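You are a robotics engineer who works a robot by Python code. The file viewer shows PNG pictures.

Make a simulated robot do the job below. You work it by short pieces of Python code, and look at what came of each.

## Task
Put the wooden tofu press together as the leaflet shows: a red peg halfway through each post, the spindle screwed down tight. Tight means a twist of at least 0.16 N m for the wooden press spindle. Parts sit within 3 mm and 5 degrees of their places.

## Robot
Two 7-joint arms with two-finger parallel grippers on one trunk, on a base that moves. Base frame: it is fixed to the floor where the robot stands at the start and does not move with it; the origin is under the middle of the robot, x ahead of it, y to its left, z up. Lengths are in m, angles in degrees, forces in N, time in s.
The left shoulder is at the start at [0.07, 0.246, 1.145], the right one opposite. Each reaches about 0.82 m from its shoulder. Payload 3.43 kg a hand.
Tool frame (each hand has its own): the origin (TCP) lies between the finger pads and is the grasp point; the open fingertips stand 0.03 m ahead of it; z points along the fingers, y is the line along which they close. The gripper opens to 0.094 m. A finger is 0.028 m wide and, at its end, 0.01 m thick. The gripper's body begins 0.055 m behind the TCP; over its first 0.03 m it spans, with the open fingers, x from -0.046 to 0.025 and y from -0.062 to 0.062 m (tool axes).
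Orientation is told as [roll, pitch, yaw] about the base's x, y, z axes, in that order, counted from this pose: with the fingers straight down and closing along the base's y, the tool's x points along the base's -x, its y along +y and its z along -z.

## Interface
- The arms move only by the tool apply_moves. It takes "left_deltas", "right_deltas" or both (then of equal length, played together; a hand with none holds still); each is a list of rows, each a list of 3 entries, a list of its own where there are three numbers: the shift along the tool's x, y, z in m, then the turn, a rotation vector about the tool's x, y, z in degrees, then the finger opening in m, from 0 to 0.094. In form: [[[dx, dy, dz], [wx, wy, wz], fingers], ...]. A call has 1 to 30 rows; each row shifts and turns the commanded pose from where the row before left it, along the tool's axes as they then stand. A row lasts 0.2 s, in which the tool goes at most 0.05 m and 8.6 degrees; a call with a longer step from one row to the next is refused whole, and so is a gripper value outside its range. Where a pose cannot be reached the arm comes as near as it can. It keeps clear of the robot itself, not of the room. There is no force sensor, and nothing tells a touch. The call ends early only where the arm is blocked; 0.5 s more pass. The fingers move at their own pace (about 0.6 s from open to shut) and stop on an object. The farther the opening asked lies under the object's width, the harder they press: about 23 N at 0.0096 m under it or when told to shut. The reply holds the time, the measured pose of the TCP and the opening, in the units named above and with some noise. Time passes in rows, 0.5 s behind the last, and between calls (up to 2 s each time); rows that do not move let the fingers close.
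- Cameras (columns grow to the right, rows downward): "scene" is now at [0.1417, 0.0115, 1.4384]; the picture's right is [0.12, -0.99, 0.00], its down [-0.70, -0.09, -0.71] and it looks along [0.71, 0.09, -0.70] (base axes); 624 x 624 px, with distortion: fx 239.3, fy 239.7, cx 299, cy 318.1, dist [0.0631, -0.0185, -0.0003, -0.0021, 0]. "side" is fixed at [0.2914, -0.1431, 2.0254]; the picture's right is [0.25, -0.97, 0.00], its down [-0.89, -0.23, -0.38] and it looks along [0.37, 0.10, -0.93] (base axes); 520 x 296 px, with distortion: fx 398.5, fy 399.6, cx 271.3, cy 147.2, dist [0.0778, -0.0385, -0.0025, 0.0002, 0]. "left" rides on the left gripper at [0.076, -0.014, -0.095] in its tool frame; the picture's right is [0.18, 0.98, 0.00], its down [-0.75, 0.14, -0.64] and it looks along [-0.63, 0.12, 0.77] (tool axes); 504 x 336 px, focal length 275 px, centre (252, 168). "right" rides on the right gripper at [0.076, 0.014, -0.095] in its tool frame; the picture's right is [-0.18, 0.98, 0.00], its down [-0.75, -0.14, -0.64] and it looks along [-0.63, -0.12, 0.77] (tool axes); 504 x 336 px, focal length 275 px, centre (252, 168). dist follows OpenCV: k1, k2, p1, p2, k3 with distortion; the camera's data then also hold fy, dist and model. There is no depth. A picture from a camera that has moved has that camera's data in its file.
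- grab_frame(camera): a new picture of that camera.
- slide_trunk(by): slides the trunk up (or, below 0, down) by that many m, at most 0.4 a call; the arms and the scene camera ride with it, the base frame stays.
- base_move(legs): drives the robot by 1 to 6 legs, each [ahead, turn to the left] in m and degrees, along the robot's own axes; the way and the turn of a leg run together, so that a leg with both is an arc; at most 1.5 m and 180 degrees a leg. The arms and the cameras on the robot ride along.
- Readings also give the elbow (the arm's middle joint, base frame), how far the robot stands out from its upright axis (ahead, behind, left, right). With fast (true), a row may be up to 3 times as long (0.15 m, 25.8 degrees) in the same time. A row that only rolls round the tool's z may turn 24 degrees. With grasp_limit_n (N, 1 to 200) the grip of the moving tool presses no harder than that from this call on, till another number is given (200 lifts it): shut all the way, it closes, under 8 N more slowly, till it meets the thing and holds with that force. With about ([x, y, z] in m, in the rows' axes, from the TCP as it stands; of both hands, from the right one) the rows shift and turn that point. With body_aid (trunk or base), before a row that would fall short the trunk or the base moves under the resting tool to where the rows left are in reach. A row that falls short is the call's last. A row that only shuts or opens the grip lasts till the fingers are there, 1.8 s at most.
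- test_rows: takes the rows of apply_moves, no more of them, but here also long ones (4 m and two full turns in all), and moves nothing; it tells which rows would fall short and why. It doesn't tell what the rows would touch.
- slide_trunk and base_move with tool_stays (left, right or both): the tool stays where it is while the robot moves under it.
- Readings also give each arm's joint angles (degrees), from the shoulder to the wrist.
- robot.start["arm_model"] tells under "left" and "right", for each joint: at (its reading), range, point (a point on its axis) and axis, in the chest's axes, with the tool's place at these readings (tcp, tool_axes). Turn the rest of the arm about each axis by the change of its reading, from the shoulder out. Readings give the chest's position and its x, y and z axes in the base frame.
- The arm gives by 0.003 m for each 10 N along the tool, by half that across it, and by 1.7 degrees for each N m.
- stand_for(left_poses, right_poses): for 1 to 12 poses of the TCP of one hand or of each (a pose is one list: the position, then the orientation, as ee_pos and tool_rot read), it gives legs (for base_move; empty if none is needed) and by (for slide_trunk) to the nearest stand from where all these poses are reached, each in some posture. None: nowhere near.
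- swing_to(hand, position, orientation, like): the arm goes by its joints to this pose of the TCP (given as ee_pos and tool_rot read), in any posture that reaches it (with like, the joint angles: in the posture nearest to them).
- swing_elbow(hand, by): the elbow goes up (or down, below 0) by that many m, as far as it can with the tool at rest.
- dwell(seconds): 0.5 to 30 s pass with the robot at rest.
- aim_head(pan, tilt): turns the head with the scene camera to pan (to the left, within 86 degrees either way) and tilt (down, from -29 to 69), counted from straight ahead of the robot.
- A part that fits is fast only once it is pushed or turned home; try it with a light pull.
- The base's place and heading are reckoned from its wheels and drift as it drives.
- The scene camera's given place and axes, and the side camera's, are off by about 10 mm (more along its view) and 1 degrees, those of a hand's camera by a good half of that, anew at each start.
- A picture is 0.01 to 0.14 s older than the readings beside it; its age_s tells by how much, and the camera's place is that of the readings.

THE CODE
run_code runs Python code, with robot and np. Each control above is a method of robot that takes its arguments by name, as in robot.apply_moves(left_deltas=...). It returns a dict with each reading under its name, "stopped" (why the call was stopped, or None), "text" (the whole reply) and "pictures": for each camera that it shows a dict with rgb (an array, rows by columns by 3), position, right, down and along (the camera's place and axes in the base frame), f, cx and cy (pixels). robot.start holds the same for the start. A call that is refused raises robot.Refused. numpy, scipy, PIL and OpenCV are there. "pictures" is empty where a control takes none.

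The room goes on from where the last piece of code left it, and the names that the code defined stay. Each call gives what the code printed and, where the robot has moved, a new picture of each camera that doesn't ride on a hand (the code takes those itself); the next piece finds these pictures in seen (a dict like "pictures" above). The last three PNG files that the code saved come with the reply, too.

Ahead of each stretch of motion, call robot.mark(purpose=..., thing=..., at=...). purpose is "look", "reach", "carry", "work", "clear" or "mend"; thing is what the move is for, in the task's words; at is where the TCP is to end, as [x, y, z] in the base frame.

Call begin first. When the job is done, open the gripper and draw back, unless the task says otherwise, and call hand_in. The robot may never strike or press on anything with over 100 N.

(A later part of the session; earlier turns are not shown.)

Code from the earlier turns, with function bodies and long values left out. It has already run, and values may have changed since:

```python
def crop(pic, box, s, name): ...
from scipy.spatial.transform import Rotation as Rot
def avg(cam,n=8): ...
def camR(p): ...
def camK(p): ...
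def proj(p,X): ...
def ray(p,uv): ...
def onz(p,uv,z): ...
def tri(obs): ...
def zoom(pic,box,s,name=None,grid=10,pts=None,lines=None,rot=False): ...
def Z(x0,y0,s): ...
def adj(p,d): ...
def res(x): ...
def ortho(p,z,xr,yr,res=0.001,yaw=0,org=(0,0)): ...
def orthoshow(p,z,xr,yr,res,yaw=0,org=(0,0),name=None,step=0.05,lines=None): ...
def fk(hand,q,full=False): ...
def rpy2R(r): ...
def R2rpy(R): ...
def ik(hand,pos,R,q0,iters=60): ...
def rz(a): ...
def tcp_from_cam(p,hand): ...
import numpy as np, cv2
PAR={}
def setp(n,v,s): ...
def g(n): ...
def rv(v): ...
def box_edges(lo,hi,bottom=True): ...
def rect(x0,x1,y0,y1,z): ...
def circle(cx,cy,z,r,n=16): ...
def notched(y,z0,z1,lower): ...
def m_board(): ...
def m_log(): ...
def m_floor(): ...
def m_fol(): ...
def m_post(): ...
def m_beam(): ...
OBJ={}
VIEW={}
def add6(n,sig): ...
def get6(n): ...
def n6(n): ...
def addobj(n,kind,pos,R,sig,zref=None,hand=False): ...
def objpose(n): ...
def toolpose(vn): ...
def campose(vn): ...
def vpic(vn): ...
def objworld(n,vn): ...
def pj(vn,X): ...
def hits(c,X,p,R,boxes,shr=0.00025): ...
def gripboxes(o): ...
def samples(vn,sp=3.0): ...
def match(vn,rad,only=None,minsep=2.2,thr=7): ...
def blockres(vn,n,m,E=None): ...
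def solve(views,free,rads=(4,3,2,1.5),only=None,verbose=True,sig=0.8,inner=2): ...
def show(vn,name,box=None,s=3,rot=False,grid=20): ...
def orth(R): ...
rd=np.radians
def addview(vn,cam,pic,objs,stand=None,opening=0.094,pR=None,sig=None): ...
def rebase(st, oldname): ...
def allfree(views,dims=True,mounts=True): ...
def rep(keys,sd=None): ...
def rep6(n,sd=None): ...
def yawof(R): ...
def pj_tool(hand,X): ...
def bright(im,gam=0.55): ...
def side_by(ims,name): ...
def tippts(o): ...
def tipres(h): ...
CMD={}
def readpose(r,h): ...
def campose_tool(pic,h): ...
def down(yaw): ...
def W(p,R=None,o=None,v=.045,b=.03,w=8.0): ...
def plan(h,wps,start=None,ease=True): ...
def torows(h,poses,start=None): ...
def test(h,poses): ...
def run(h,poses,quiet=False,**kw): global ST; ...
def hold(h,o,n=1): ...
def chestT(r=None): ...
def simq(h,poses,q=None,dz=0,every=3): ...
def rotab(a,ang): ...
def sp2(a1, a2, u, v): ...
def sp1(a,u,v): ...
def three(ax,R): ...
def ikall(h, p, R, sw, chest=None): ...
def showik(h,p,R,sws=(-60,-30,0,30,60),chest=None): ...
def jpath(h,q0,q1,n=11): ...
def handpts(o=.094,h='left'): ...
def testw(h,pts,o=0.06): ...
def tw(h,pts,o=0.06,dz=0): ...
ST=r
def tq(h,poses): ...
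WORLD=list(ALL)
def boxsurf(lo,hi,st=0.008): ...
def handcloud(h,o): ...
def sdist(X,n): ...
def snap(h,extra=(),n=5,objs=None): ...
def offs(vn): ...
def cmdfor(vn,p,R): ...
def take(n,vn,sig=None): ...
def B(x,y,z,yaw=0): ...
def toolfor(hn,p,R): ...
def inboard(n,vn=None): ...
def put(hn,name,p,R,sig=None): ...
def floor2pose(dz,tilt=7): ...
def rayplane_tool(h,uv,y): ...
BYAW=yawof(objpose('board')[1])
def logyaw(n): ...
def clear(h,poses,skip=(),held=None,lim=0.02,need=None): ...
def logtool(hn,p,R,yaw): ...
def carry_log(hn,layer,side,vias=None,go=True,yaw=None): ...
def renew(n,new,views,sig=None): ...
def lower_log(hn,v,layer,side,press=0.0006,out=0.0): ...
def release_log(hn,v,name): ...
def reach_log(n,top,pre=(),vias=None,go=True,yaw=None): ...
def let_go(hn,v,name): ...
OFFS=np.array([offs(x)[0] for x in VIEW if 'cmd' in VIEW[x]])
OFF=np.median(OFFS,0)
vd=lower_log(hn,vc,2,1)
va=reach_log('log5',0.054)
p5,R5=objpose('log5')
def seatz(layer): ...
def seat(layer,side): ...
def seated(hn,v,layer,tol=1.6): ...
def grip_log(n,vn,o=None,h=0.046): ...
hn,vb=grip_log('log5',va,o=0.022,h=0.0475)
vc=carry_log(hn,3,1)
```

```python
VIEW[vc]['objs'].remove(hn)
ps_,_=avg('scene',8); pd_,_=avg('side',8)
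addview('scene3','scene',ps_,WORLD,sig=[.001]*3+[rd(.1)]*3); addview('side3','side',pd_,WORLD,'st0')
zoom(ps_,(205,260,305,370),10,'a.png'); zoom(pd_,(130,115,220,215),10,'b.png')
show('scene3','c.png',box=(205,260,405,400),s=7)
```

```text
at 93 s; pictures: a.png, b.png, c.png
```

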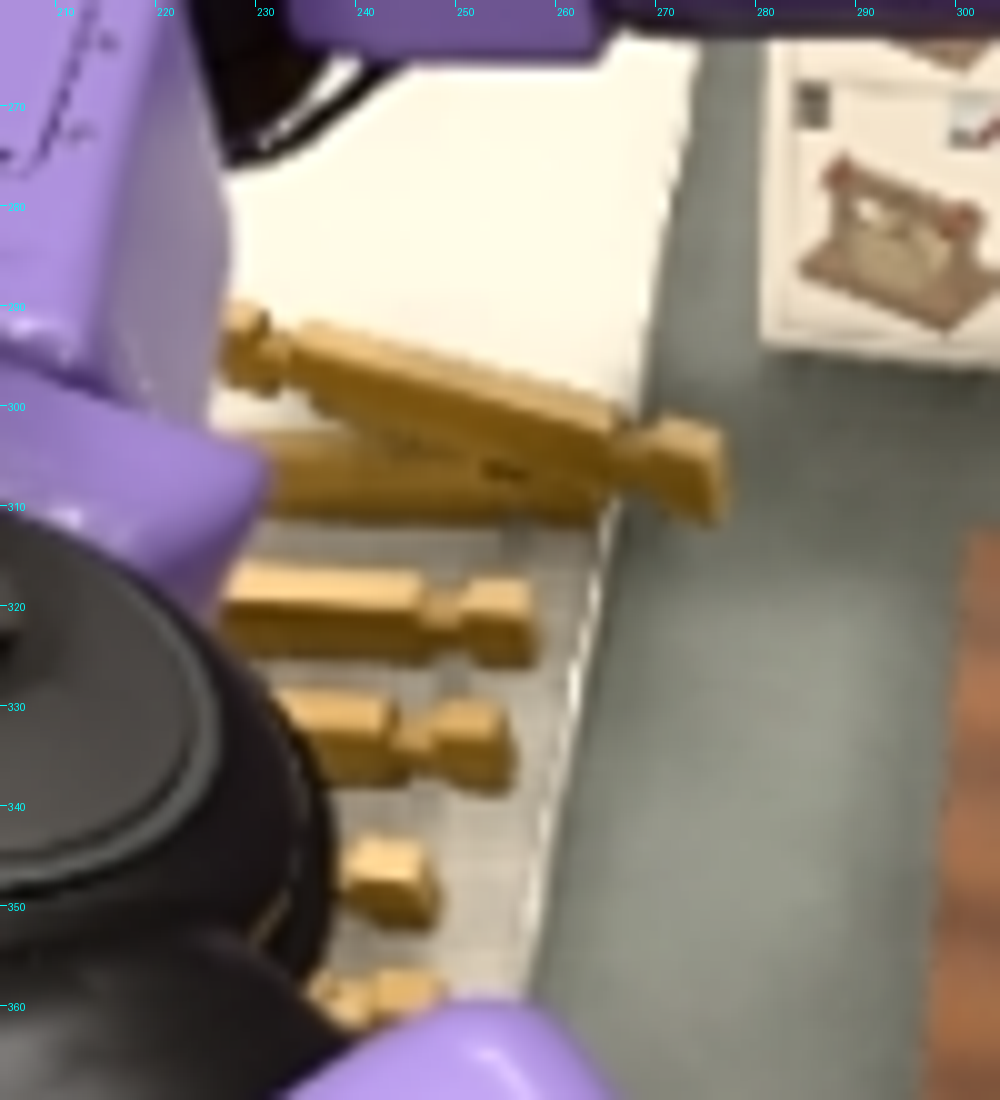

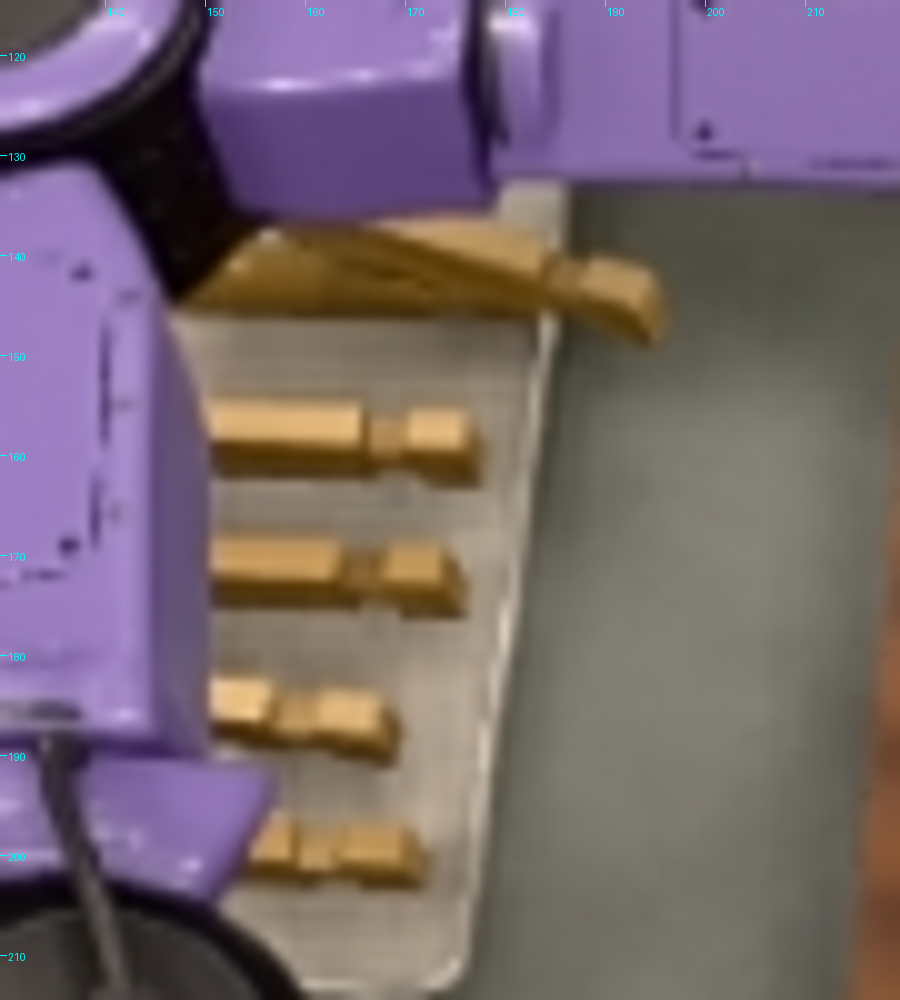

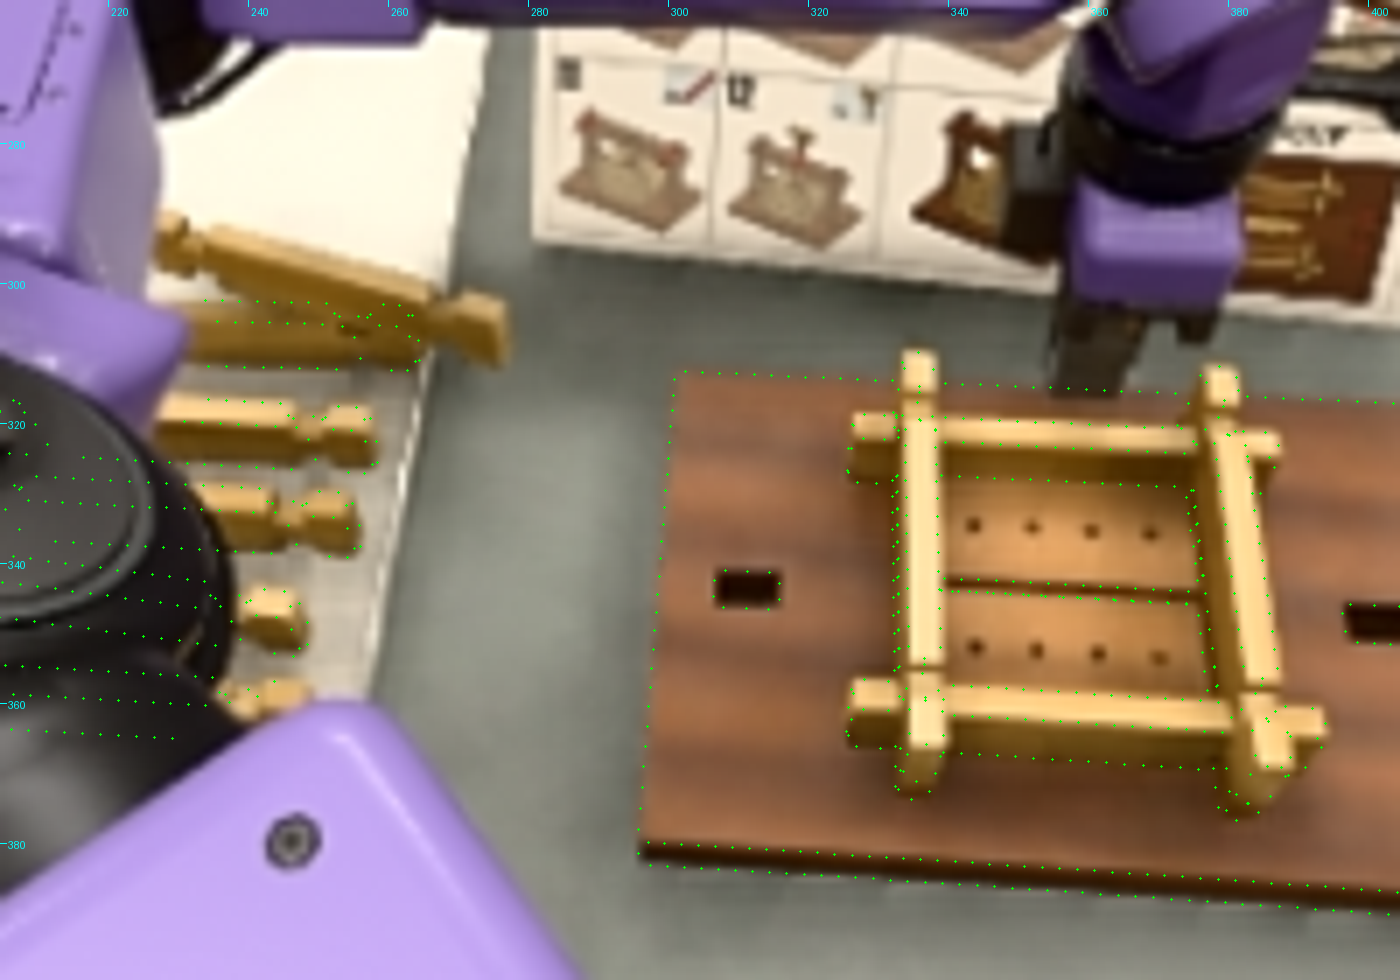

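```python
solve(['scene3'],n6('scene3'),rads=(2,1.5),only=['board','L1f','L1n','L2r','L2l','beam','postA','postB'])
z1=Z(205,260,10); z2=Z(130,115,10)
for nm,a,b in [('right end top near',z1(723,443),z2(650,287)),('right end top far',z1(718,425),z2(645,267)),('right end bottom near',z1(720,523),z2(655,348)),('notch right top',z1(650,438),z2(582,278)),('notch left top',z1(610,425),z2(543,266))]:
    print(nm,tri([(vpic('scene3'),np.array(a)),(vpic('side3'),np.array(b))]))
for z in [0.86,0.875,0.89,0.9]:
    print(z,onz(vpic('scene3'),[z1(226,308),z1(721,434)],z),np.linalg.norm(np.diff(onz(vpic('scene3'),[z1(226,308),z1(721,434)],z),axis=0)))
p,R=objpose('log4'); print('log4',p,p+R[:,0]*.0867,p-R[:,0]*.0867)
```

```text
{'scene3': (637, 0.1)}
right end top near (array([0.6894, 0.1908, 0.8964]), [array([-0.2, -0. ]), array([0.2, 0. ])])
right end top far (array([0.6951, 0.1944, 0.8968]), [array([-0.2, -0. ]), array([0.2, 0. ])])
right end bottom near (array([0.6813, 0.1919, 0.8652]), [array([-0.1, -0. ]), array([0.1, 0. ])])
notch right top (array([0.6883, 0.2139, 0.8914]), [array([0., 0.]), array([-0., -0.])])
notch left top (array([0.6881, 0.2263, 0.8936]), [array([0.1, 0. ]), array([-0.1, -0. ])])
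0.86 [[0.7204 0.3819 0.86  ]
 [0.7178 0.2051 0.86  ]] 0.1768497053518761
0.875 [[0.7099 0.3722 0.875 ]
 [0.7073 0.1997 0.875 ]] 0.1725164778375408
0.89 [[0.6994 0.3624 0.89  ]
 [0.6969 0.1942 0.89  ]] 0.16818325032320544
0.9 [[0.6924 0.3559 0.9   ]
 [0.69   0.1906 0.9   ]] 0.16529443198031524
log4 [0.6773 0.3289 0.8238] [0.6551 0.4127 0.8238] [0.6996 0.2451 0.8238]
at 93 s; pictures: none, as the robot has not moved
```

```python
A_=np.array([0.702,0.3645,0.887]); B_=np.array([0.692,0.1926,0.8965]); x=(A_-B_)/np.linalg.norm(A_-B_)
z=np.array([0.22,0,1.]); z-=x*(x@z); z/=np.linalg.norm(z)
addobj('log5d','log',(A_+B_)/2-z*0.0358,np.c_[x,np.cross(z,x),z],[.005,.005,.005,rd(5),rd(10),rd(5)]); WORLD.append('log5d')
for vn in ['scene3','side3']: VIEW[vn]['objs'].append('log5d')
solve(['scene3','side3'],n6('log5d'),rads=(2.5,2,1.5),only=['log5d']); p,R=objpose('log5d'); print(p,Rot.from_matrix(R).as_euler('xyz',degrees=True))
show('scene3','a.png',box=(215,275,295,335),s=14)
c0=CMD['left'][0]; hov=np.array([p[0]+0.005,p[1],0.965])
ps=plan('left',[W([c0[0]-0.01,0.05,0.97],None,.036,b=.05),W([0.68,0.17,0.97],down(94),b=.05),W(hov,down(yawof(R)),v=.035)])
clear('left',ps,lim=.04,need=15); t_=tq('left',ps); print(t_); assert t_.startswith('every')
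robot.mark(purpose='mend',thing='log',at=[float(x) for x in hov])
run('left',ps); va=snap('left'); VIEW[va]['skip']=['log5d']; solve([va],n6(va),rads=(4,3,2)); print(offs(va)[0]*1000); show(va,'b.png')
```

```text
{'scene3': (31, 0.08), 'side3': (15, 0.09)}
[0.6918 0.2802 0.8597] [ 0.0146  0.5347 87.5689]
clearance {'hand/L2l': (28.2, 1)}
every row is in reach
t 95.5 left [0.6974 0.2791 0.9651] err mm [ 0.6 -1.1  0.1] deg [-0.2   0.01  0.23] open 0.0358 q [50.2, 122.1, 102.3, 118.7, 78.4, 71.6, -80.2] chest z 1.2253 
l_28 reading-cmd [ 0.6 -1.1  0.1] cam-cmd [-0.3  0.5  0.6] [-0.21  0.14  0.08]
{'l_28': (807, 0.19)}
[-0.2426 -0.1117 -0.2367]
at 95 s; pictures: scene, side, a.png, b.png
```

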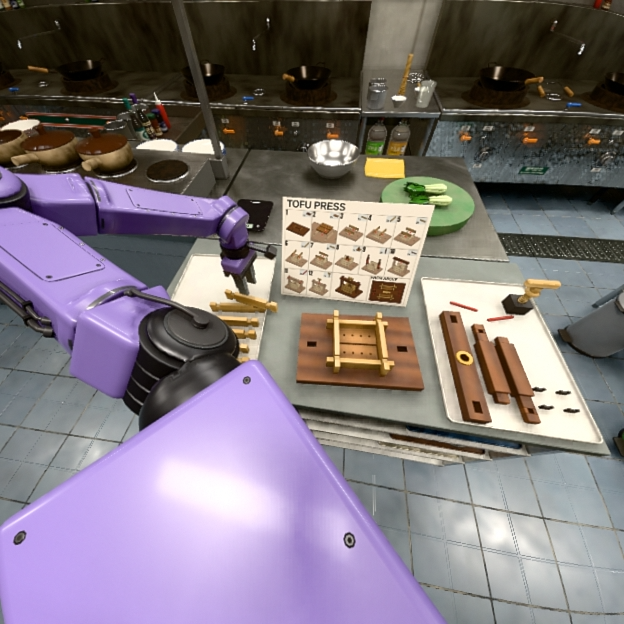

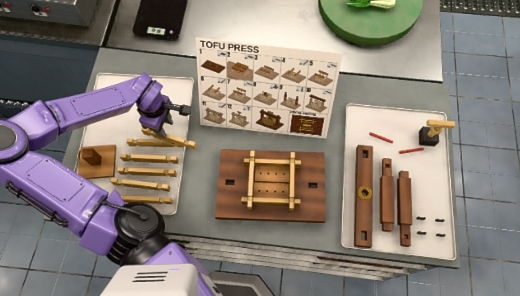

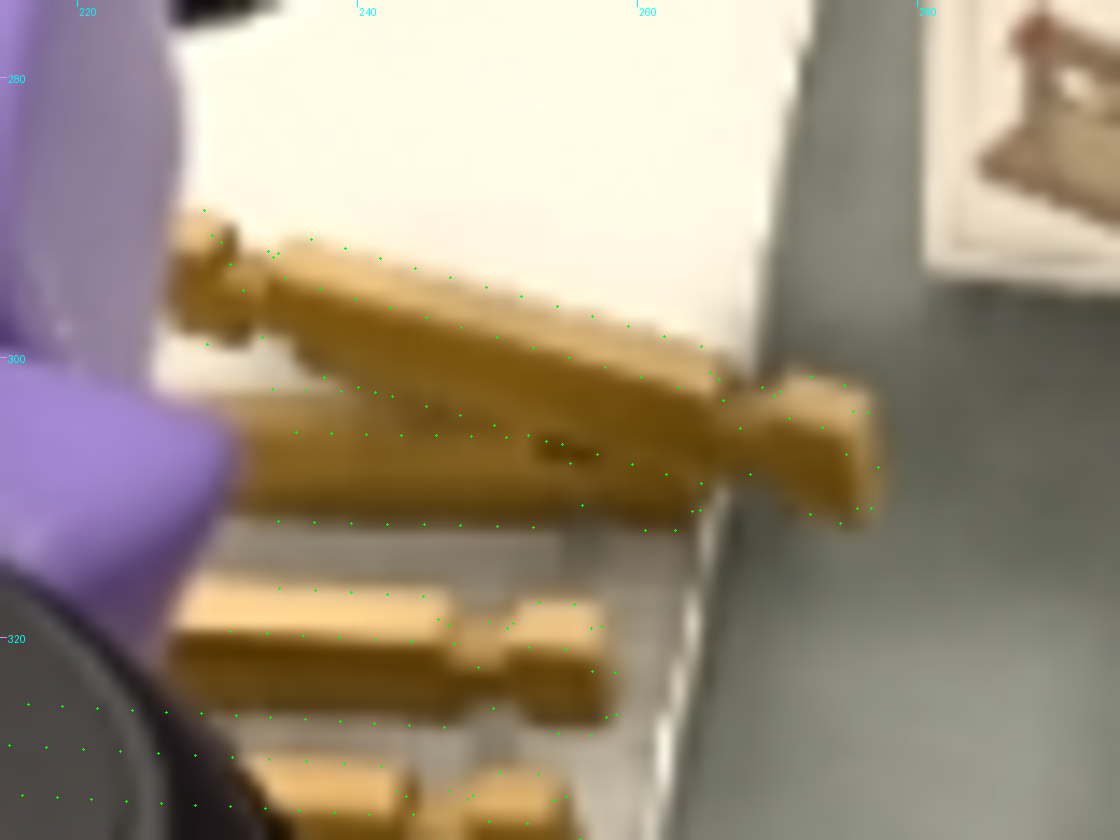

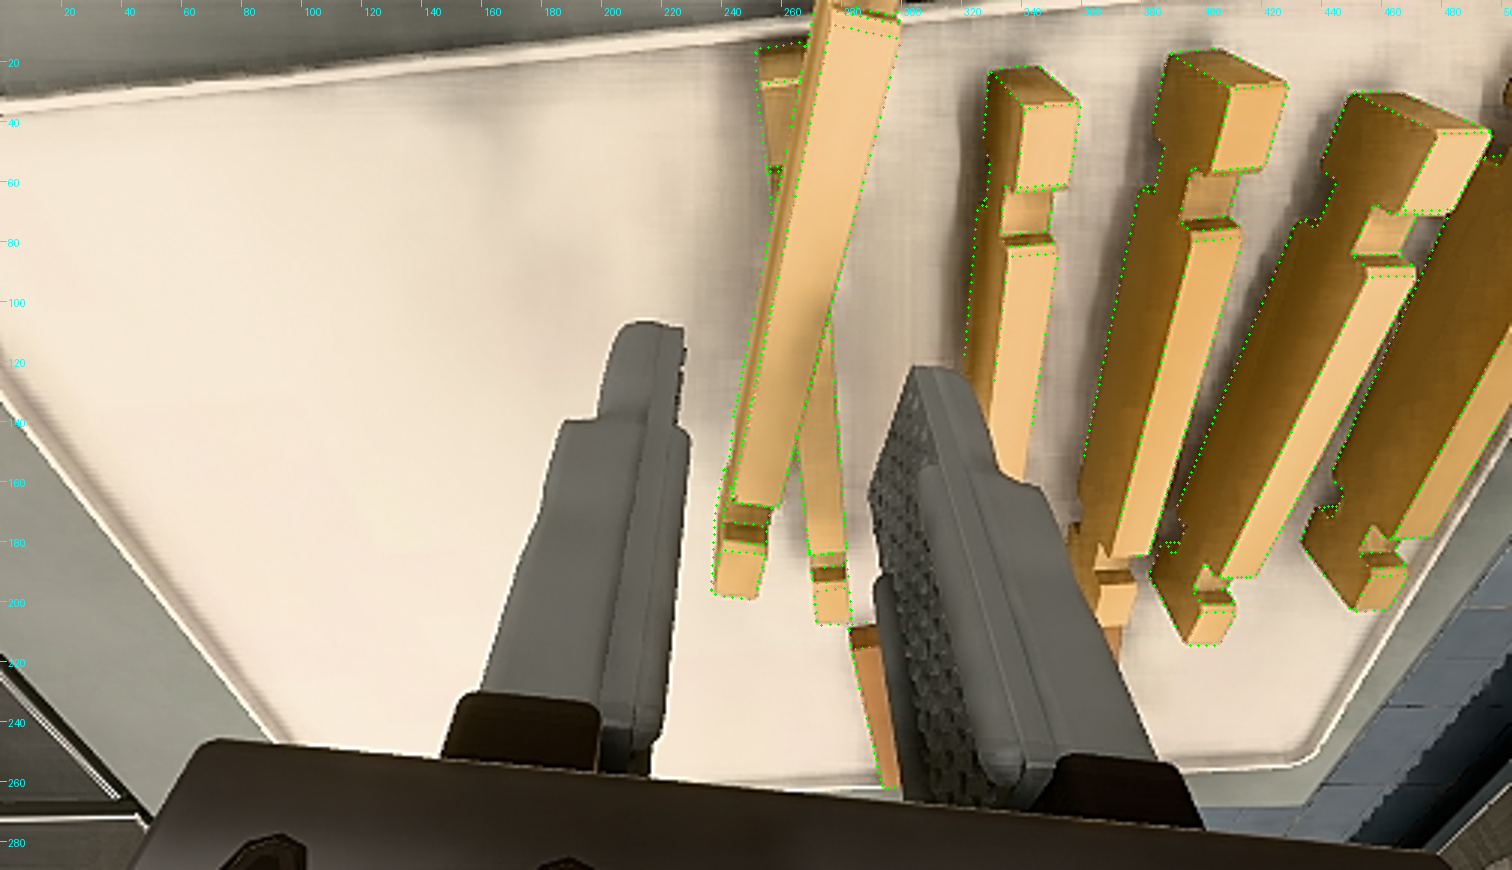

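```python
VIEW[va]['skip']=[]
solve([va,'scene3','side3'],n6('log5d')+n6(va),rads=(2,1.5),only=['log5d','log4','log3','log2','log1']); p,R=objpose('log5d'); print(p,Rot.from_matrix(R).as_euler('xyz',degrees=True),offs(va)[0]*1000)
def grip_log(n,vn,o=None,h=0.046,purpose='reach'):
    p,R=objpose(n); gp=p+[0,0,h]-(offs(vn)[0]+OFF)/2; y0=R2rpy(CMD['left'][1])[2]; y=logyaw(n); y+=180*round((y0-y)/180); gR=down(y)
    ps=plan('left',[W(gp,gR,o,v=.014)]); clear('left',ps,lim=.008,need=2.5)
    robot.mark(purpose=purpose,thing='log',at=[float(x) for x in gp])
    run('left',ps+[(gp,gR,ps[-1][2]),(gp,gR,0.0)])
    assert 0.008<ST['left_opening']<0.0135
    v=snap('left'); VIEW[v]['skip']=[n]; solve([v],n6(v),rads=(3,2,1.5))
    hn=take(n,v,[.0007,.0003,.0007,rd(.3),rd(.5),rd(.3)]); VIEW[v]['objs']=WORLD+[hn]
    OBJ[hn]['pos'][1]=0; e=OBJ[hn]['R']; x=e[:,0].copy(); x[1]=0; x/=np.linalg.norm(x); y=np.array([0,np.sign(e[1,1]),0.]); OBJ[hn]['R']=np.c_[x,y,np.cross(x,y)]
    solve([v],n6(hn),rads=(3,2,1.5),verbose=False); rep6(hn); print('off',offs(v)[0]*1000); return hn,v
def carry_log(hn,layer,side,vias=None,go=True,yaw=None,lift=0.062):
    yaw=yaw if yaw is not None else (BYAW+90 if layer%2 else BYAW)
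    p,R=seat(layer,side); tp,tR,_=logtool(hn,p+[0,0,0.018+0.006],R,yaw); tp=tp-OFF
    c0=CMD['left'][0]; y0=R2rpy(CMD['left'][1])[2]; zt=max(tp[2]+0.022,0.93)
    vias=vias or [(min(c0[0]+0.02,0.67),0.16)]
    wp=[W(c0+[0,0,lift],v=.02,b=.012)]
    for i,q in enumerate(vias): wp.append(W([*q,zt],down(y0+(yaw-y0)*(i+1)/(len(vias)+1)*.9),v=.032,b=.1))
    wp+=[W([tp[0],tp[1],zt],tR,v=.038,b=.02),W(tp,v=.02)]
    ps=plan('left',wp); clear('left',ps,held=hn,lim=.015,need=3); t_=tq('left',ps); print(len(ps),t_); assert t_.startswith('every')
    if not go: return
    robot.mark(purpose='carry',thing='log',at=[float(x) for x in tp])
    run('left',ps); print('elbow',ST['left_elbow'])
    assert ST['left_opening']>0.008,'log lost'
    v=snap('left',[hn]); solve([v],n6(v),rads=(4,3),verbose=False); solve([v],n6(v)+n6(hn),rads=(2,1.5)); rep6(hn)
    print('off',offs(v)[0]*1000,'log in board frame',inboard(hn,v)); return v
hn,vb=grip_log('log5d',va,o=0.026,h=0.0445,purpose='mend'); show(vb,'a.png',s=2)
vc=carry_log(hn,3,1,lift=0.04); show(vc,'b.png')
```

```text
{'l_28': (836, 0.21), 'scene3': (124, 0.21), 'side3': (73, 0.14)}
[0.6912 0.2801 0.8598] [ 0.7998  0.4018 87.7659] [-0.2675 -0.1871 -0.1859]
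clearance {'hand/log5d': (5.7, 3)}
t 97.7 left [0.6933 0.2812 0.9036] err mm [ 2.1  1.4 -1. ] deg [-0.2   0.01  0.03] open 0.0113 q [48.7, 116.4, 94.9, 115.9, 75.9, 62.1, -74.4] chest z 1.2236 
l_29 reading-cmd [ 2.1  1.4 -1. ] cam-cmd [0.8 1.6 1.2] [-0.21  0.04 -0.08]
{'l_29': (665, 0.23)}
log5d_h [ 0.7  1.  44.8]
log5d_h [-0.11  0.04 -0.41] [-0.03 -0.39 -0.14] 
off [1.0469 1.1484 0.0342]
clearance {'load/log4': (5.5, 0), 'load/L2r': (7.3, 13), 'load/L2l': (6.8, 13)}
14 every row is in reach
t 101.1 left [ 0.7026 -0.0507  0.953 ] err mm [ 0.5  0.5 -1.4] deg [-0.04 -0.29 -0.12] open 0.0113 q [53.5, 64.0, 118.5, 111.6, 38.2, 110.2, -33.8] chest z 1.2252 
elbow [0.6069, 0.2729, 1.1457]
l_30 reading-cmd [ 0.5  0.5 -1.4] cam-cmd [-0.1  0.7  1. ] [-0.09 -0.15 -0.17]
{'l_30': (807, 0.13)}
log5d_h [-0.23  0.11  0.21] [-0.01 -0.38 -0.08] 
off [ 0.2004  0.6299 -0.1733] log in board frame (array([61.1, -0.1, 60.4]), array([-0.14,  0.15, 89.71]))
at 101 s; pictures: scene, side, a.png, b.png
```

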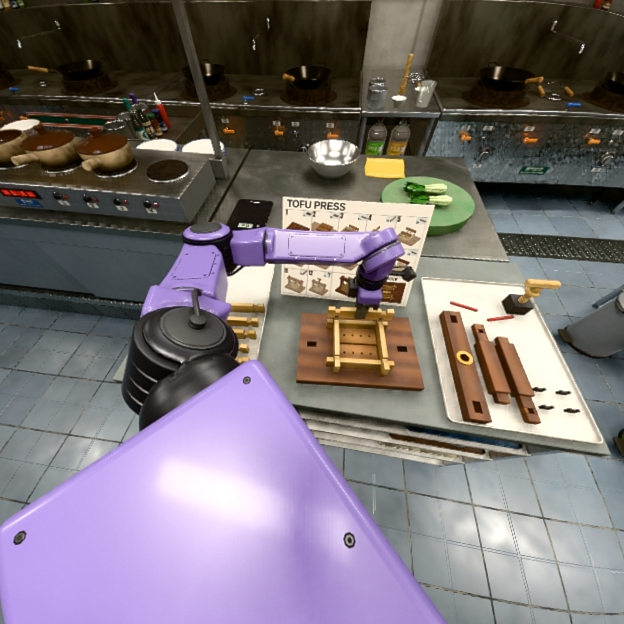

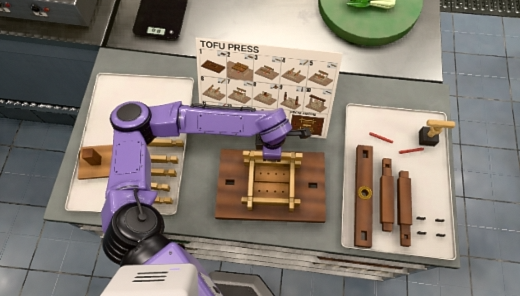

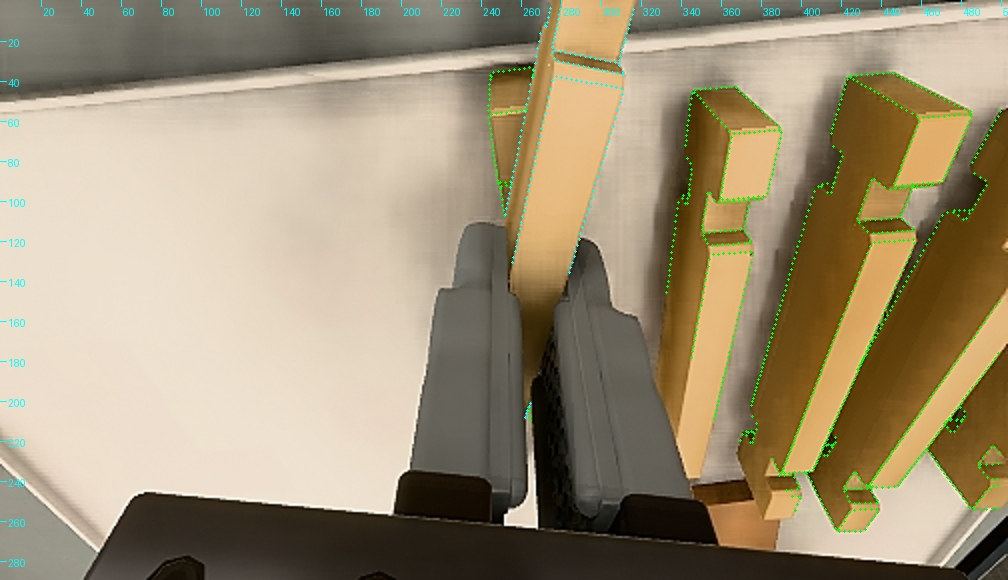

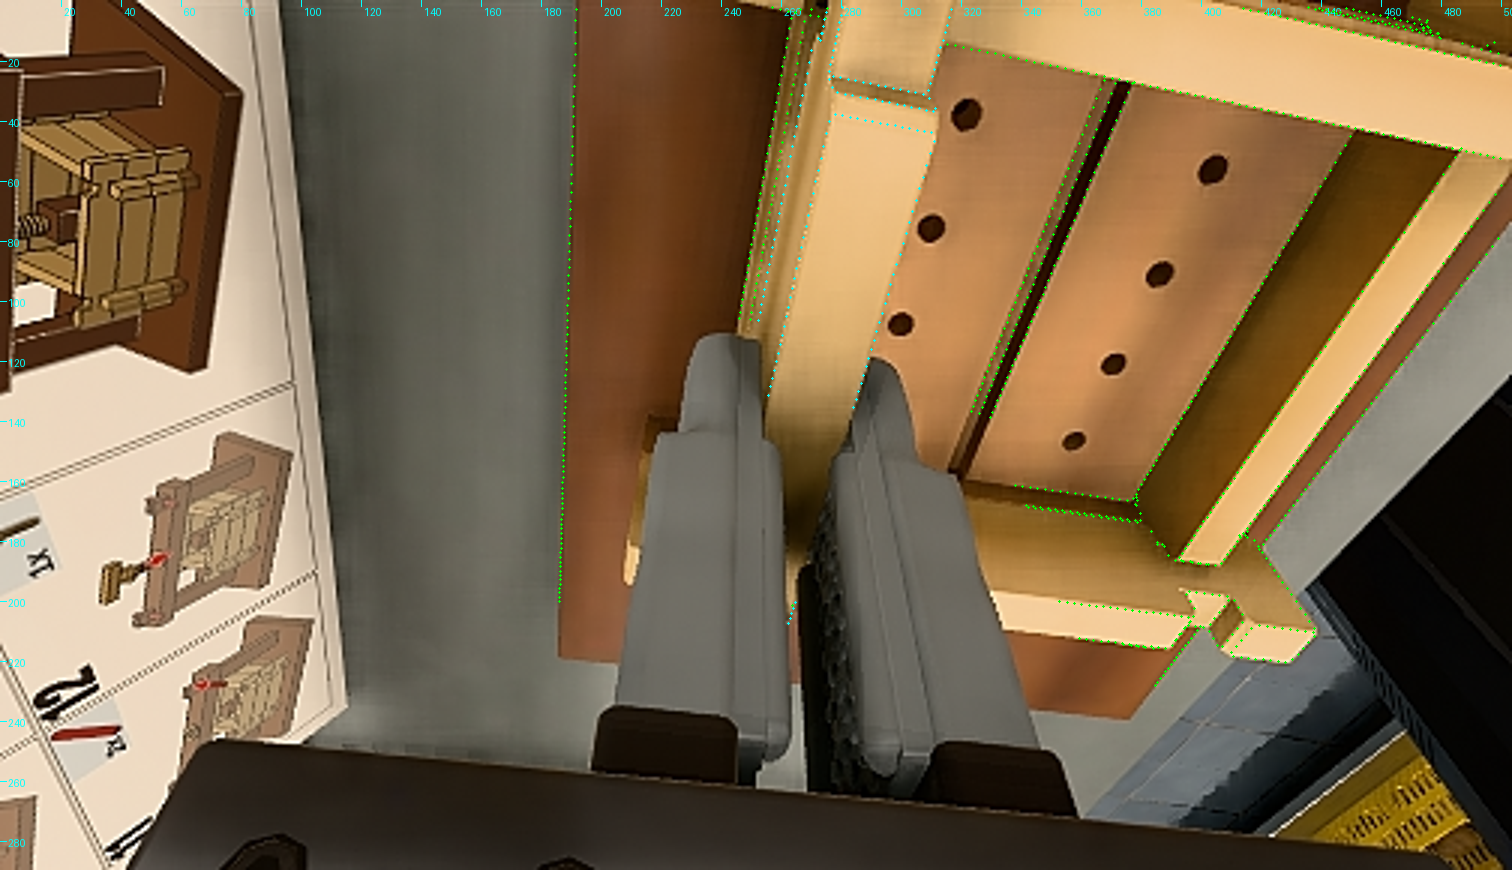

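```python
vd=lower_log(hn,vc,3,1); show(vd,'a.png',s=2)
seated(hn,vd,3)
let_go(hn,vd,'L3f')
va=reach_log('log4',0.073)
hn,vb=grip_log('log4',va,h=0.0445)
vc=carry_log(hn,3,-1); show(vc,'b.png')
```

```text
t 102.6 left [ 0.7037 -0.0517  0.9305] err mm [ 1.5 -0.5  0.1] deg [ 0.17 -0.22  0.  ] open 0.0113 q [51.7, 63.0, 117.2, 109.9, 37.6, 107.1, -32.5] chest z 1.2252 
l_31 reading-cmd [ 1.5 -0.5  0.1] cam-cmd [ 1.6 -0.4  0.9] [ 0.   -0.07 -0.2 ]
{'l_31': (744, 0.19)}
log5d_h [-0.09 -0.01 -0.1 ] [ 0.09 -0.24  0.03] 
off [0.8391 0.1368 0.4765] log in board frame (array([61.8, -0.8, 37.3]), array([-0.17,  0.07, 89.86])) seat z 35.8
clearance {'hand/L3f': (6.1, 0)}
12 every row is in reach
t 106.2 left [0.6801 0.3278 0.9068] err mm [ 3.  -0.3  0.5] deg [-0.17 -0.15 -0.27] open 0.0264 q [47.4, 121.8, 91.5, 114.3, 82.1, 57.2, -65.4] chest z 1.2256 
elbow [0.4338, 0.4113, 1.3125]
l_32 reading-cmd [ 3.  -0.3  0.5] cam-cmd [0.9 0.9 1.4] [-0.08 -0.13 -0.19]
{'l_32': (826, 0.24)}
off [1.1266 0.0911 0.861 ] log moved [ 0.0286 -0.0566  0.    ] yaw 104.78868563570649
clearance {'hand/log4': (6.2, 3)}
t 108.0 left [0.6788 0.3296 0.8679] err mm [ 2.1  1.2 -0.1] deg [-0.07 -0.12 -0.19] open 0.0114 q [48.1, 116.6, 86.4, 110.8, 80.3, 52.2, -62.0] chest z 1.2256 
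l_33 reading-cmd [ 2.1  1.2 -0.1] cam-cmd [3.1 2.1 1.1] [-0.08 -0.15 -0.24]
{'l_33': (423, 0.21)}
log4_h [ 0.1  0.7 44.1]
log4_h [-0.1  -0.04  0.13] [ 0.08 -0.21 -0.07] 
off [ 1.2289  0.7233 -0.0848]
clearance {'load/tray': (4.2, 0), 'load/L3f': (9.6, 10), 'load/L2r': (7.6, 17), 'load/L2l': (7.4, 17)}
18 every row is in reach
t 112.3 left [ 0.5845 -0.0813  0.954 ] err mm [ 1.2 -1.3 -0.3] deg [-0.24 -0.34 -0.09] open 0.0114 q [52.7, 59.9, 113.6, 128.7, 32.2, 114.1, -14.9] chest z 1.2251 
elbow [0.6114, 0.2586, 1.1316]
l_34 reading-cmd [ 1.2 -1.3 -0.3] cam-cmd [0.  1.2 0.4] [-0.23 -0.23 -0.06]
{'l_34': (826, 0.28)}
log4_h [-0.16  0.03  0.01] [-0.   -0.32 -0.02] 
off [0.8845 0.2972 0.4415] log in board frame (array([-60.5,  -0.8,  61.8]), array([-0.05,  0.2 , 89.8 ]))
at 112 s; pictures: scene, side, a.png, b.png
```

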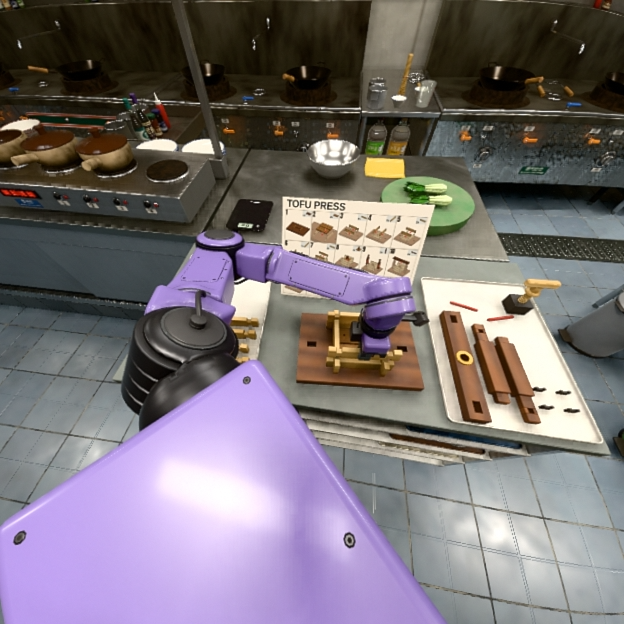

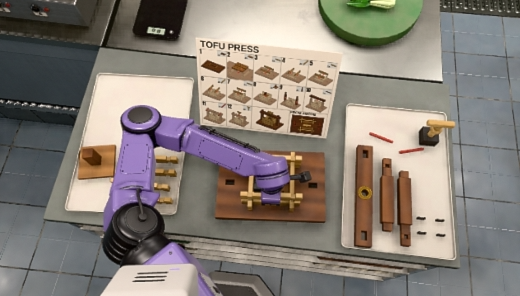

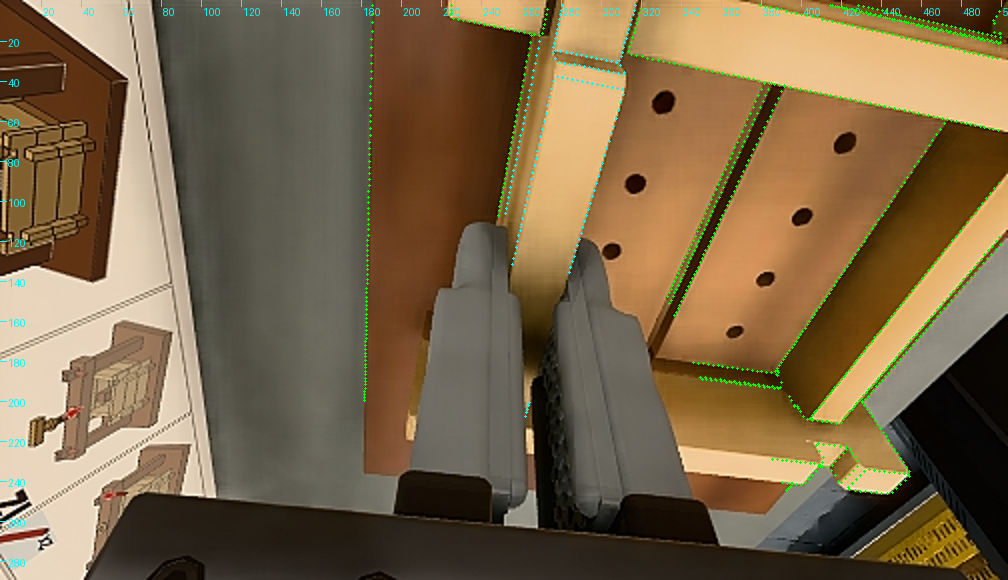

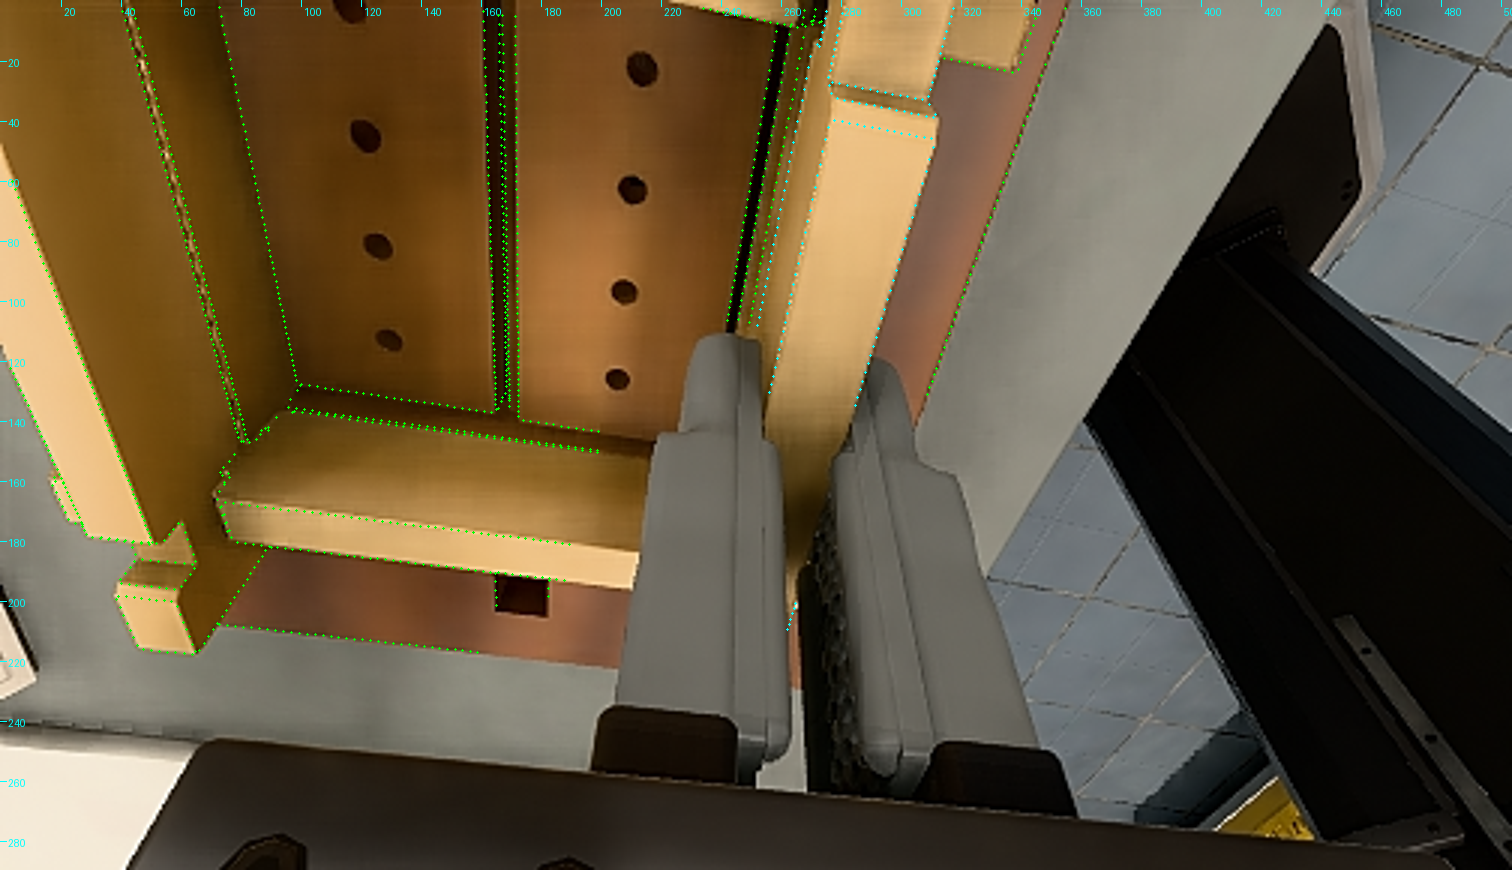

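```python
vd=lower_log(hn,vc,3,-1); show(vd,'a.png',s=2)
seated(hn,vd,3)
let_go(hn,vd,'L3n')
va=reach_log('log3',0.073)
hn,vb=grip_log('log3',va,h=0.0445)
vc=carry_log(hn,4,-1); show(vc,'b.png')
```

```text
t 113.9 left [ 0.5831 -0.078   0.931 ] err mm [0.2 1.7 1.9] deg [-0.16 -0.41 -0.22] open 0.0114 q [50.5, 59.6, 111.9, 127.4, 30.8, 110.7, -13.7] chest z 1.2251 
l_35 reading-cmd [0.2 1.7 1.9] cam-cmd [-0.3  0.4  1.4] [-0.11 -0.15 -0.28]
{'l_35': (822, 0.27)}
log4_h [-0.09  0.06  0.07] [-0.01 -0.2  -0.03] 
off [0.6713 1.0921 2.2457] log in board frame (array([-60.9,   0.5,  38.3]), array([-0.05,  0.17, 89.67])) seat z 35.8
clearance {'hand/L3n': (6.0, 0)}
13 every row is in reach
t 117.8 left [0.6223 0.327  0.907 ] err mm [0.9 1.3 0.7] deg [-0.17 -0.14  0.06] open 0.0262 q [47.8, 129.9, 86.2, 124.7, 79.1, 52.2, -62.9] chest z 1.2253 
elbow [0.3985, 0.4133, 1.3302]
l_36 reading-cmd [0.9 1.3 0.7] cam-cmd [0.6 1.5 1.2] [-0.14  0.03  0.04]
{'l_36': (757, 0.26)}
off [0.7397 0.2456 1.4659] log moved [0.1425 0.043  0.    ] yaw 102.7685259554189
clearance {'hand/log2': (5.5, 3), 'hand/log3': (6.4, 3)}
t 119.6 left [0.6238 0.3272 0.8683] err mm [2.5 1.2 0.6] deg [-0.08 -0.12  0.13] open 0.0114 q [48.7, 123.9, 80.7, 120.9, 75.6, 47.4, -58.2] chest z 1.2253 
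l_37 reading-cmd [2.5 1.2 0.6] cam-cmd [0.4 1.  0.5] [-0.13 -0.08  0.18]
{'l_37': (522, 0.21)}
log3_h [ 0.4  0.4 44.8]
log3_h [ 0.08  0.17 -0.04] [-0.09  0.08  0.09] 
off [0.7291 1.1187 0.9287]
clearance {'load/tray': (3.7, 0), 'load/L3f': (7.0, 18), 'load/L3n': (5.8, 18)}
19 every row is in reach
t 124.0 left [ 0.6591 -0.1251  0.9743] err mm [1.6 0.4 1.3] deg [ 0.08  0.06 -0.16] open 0.0002 q [63.7, 51.8, 110.2, 110.2, 36.1, 115.9, -115.1] chest z 1.2252 
elbow [0.6339, 0.2095, 1.1473]
Traceback (most recent call last):
  File "code53", line 7, in <module>
    vc=carry_log(hn,4,-1); show(vc,'b.png')
  File "code51", line 26, in carry_log
    assert ST['left_opening']>0.008,'log lost'
           ^^^^^^^^^^^^^^^^^^^^^^^^
AssertionError: log lost
at 124 s; pictures: scene, side, a.png
```

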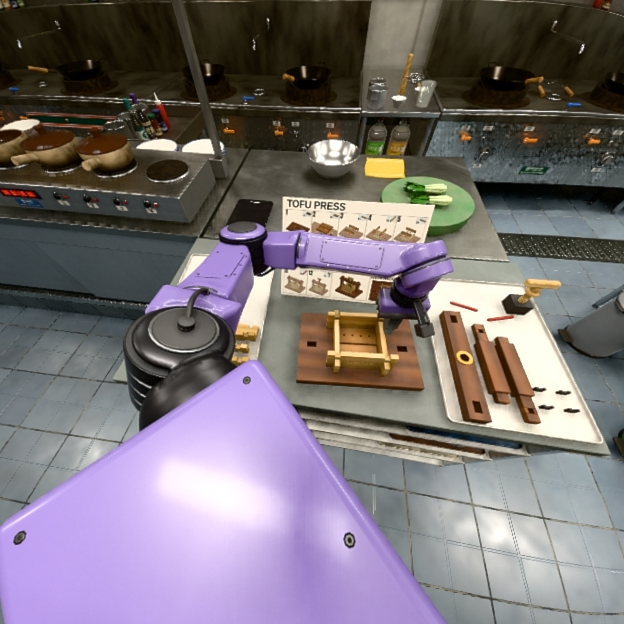

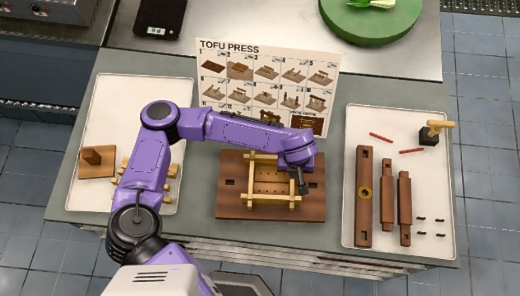

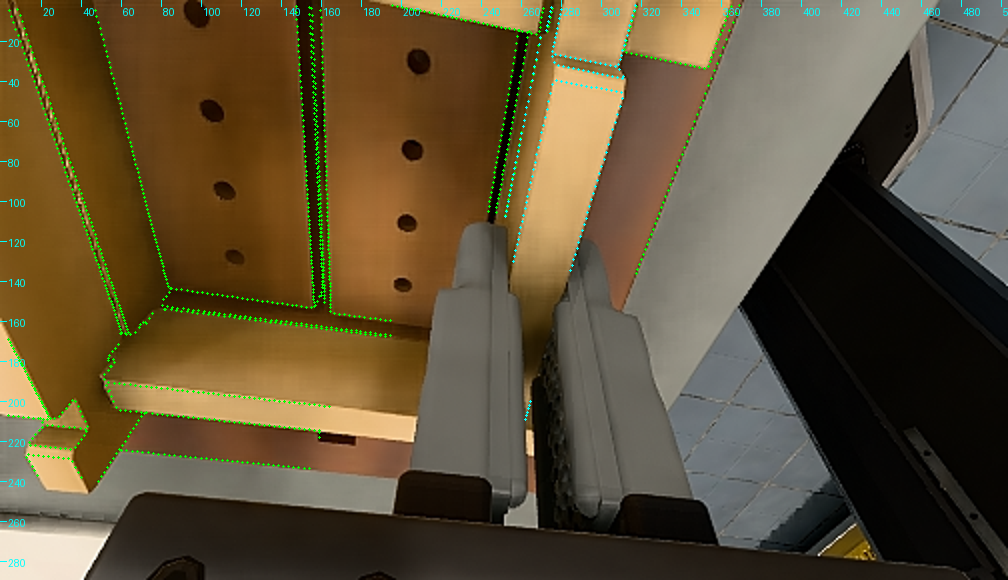

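```python
ps_,_=avg('scene',8); pd_,_=avg('side',8)
addview('scene4','scene',ps_,WORLD,sig=[.001]*3+[rd(.1)]*3); addview('side4','side',pd_,WORLD,'st0')
solve(['scene4'],n6('scene4'),rads=(2,1.5),only=['board','beam','postA','postB'])
zoom(ps_,(215,290,285,375),12,'a.png'); zoom(pd_,(100,135,200,215),12,'b.png')
show('side4','c.png',box=(100,135,200,215),s=12)
```

```text
{'scene4': (490, 0.09)}
at 124 s; pictures: a.png, b.png, c.png
```

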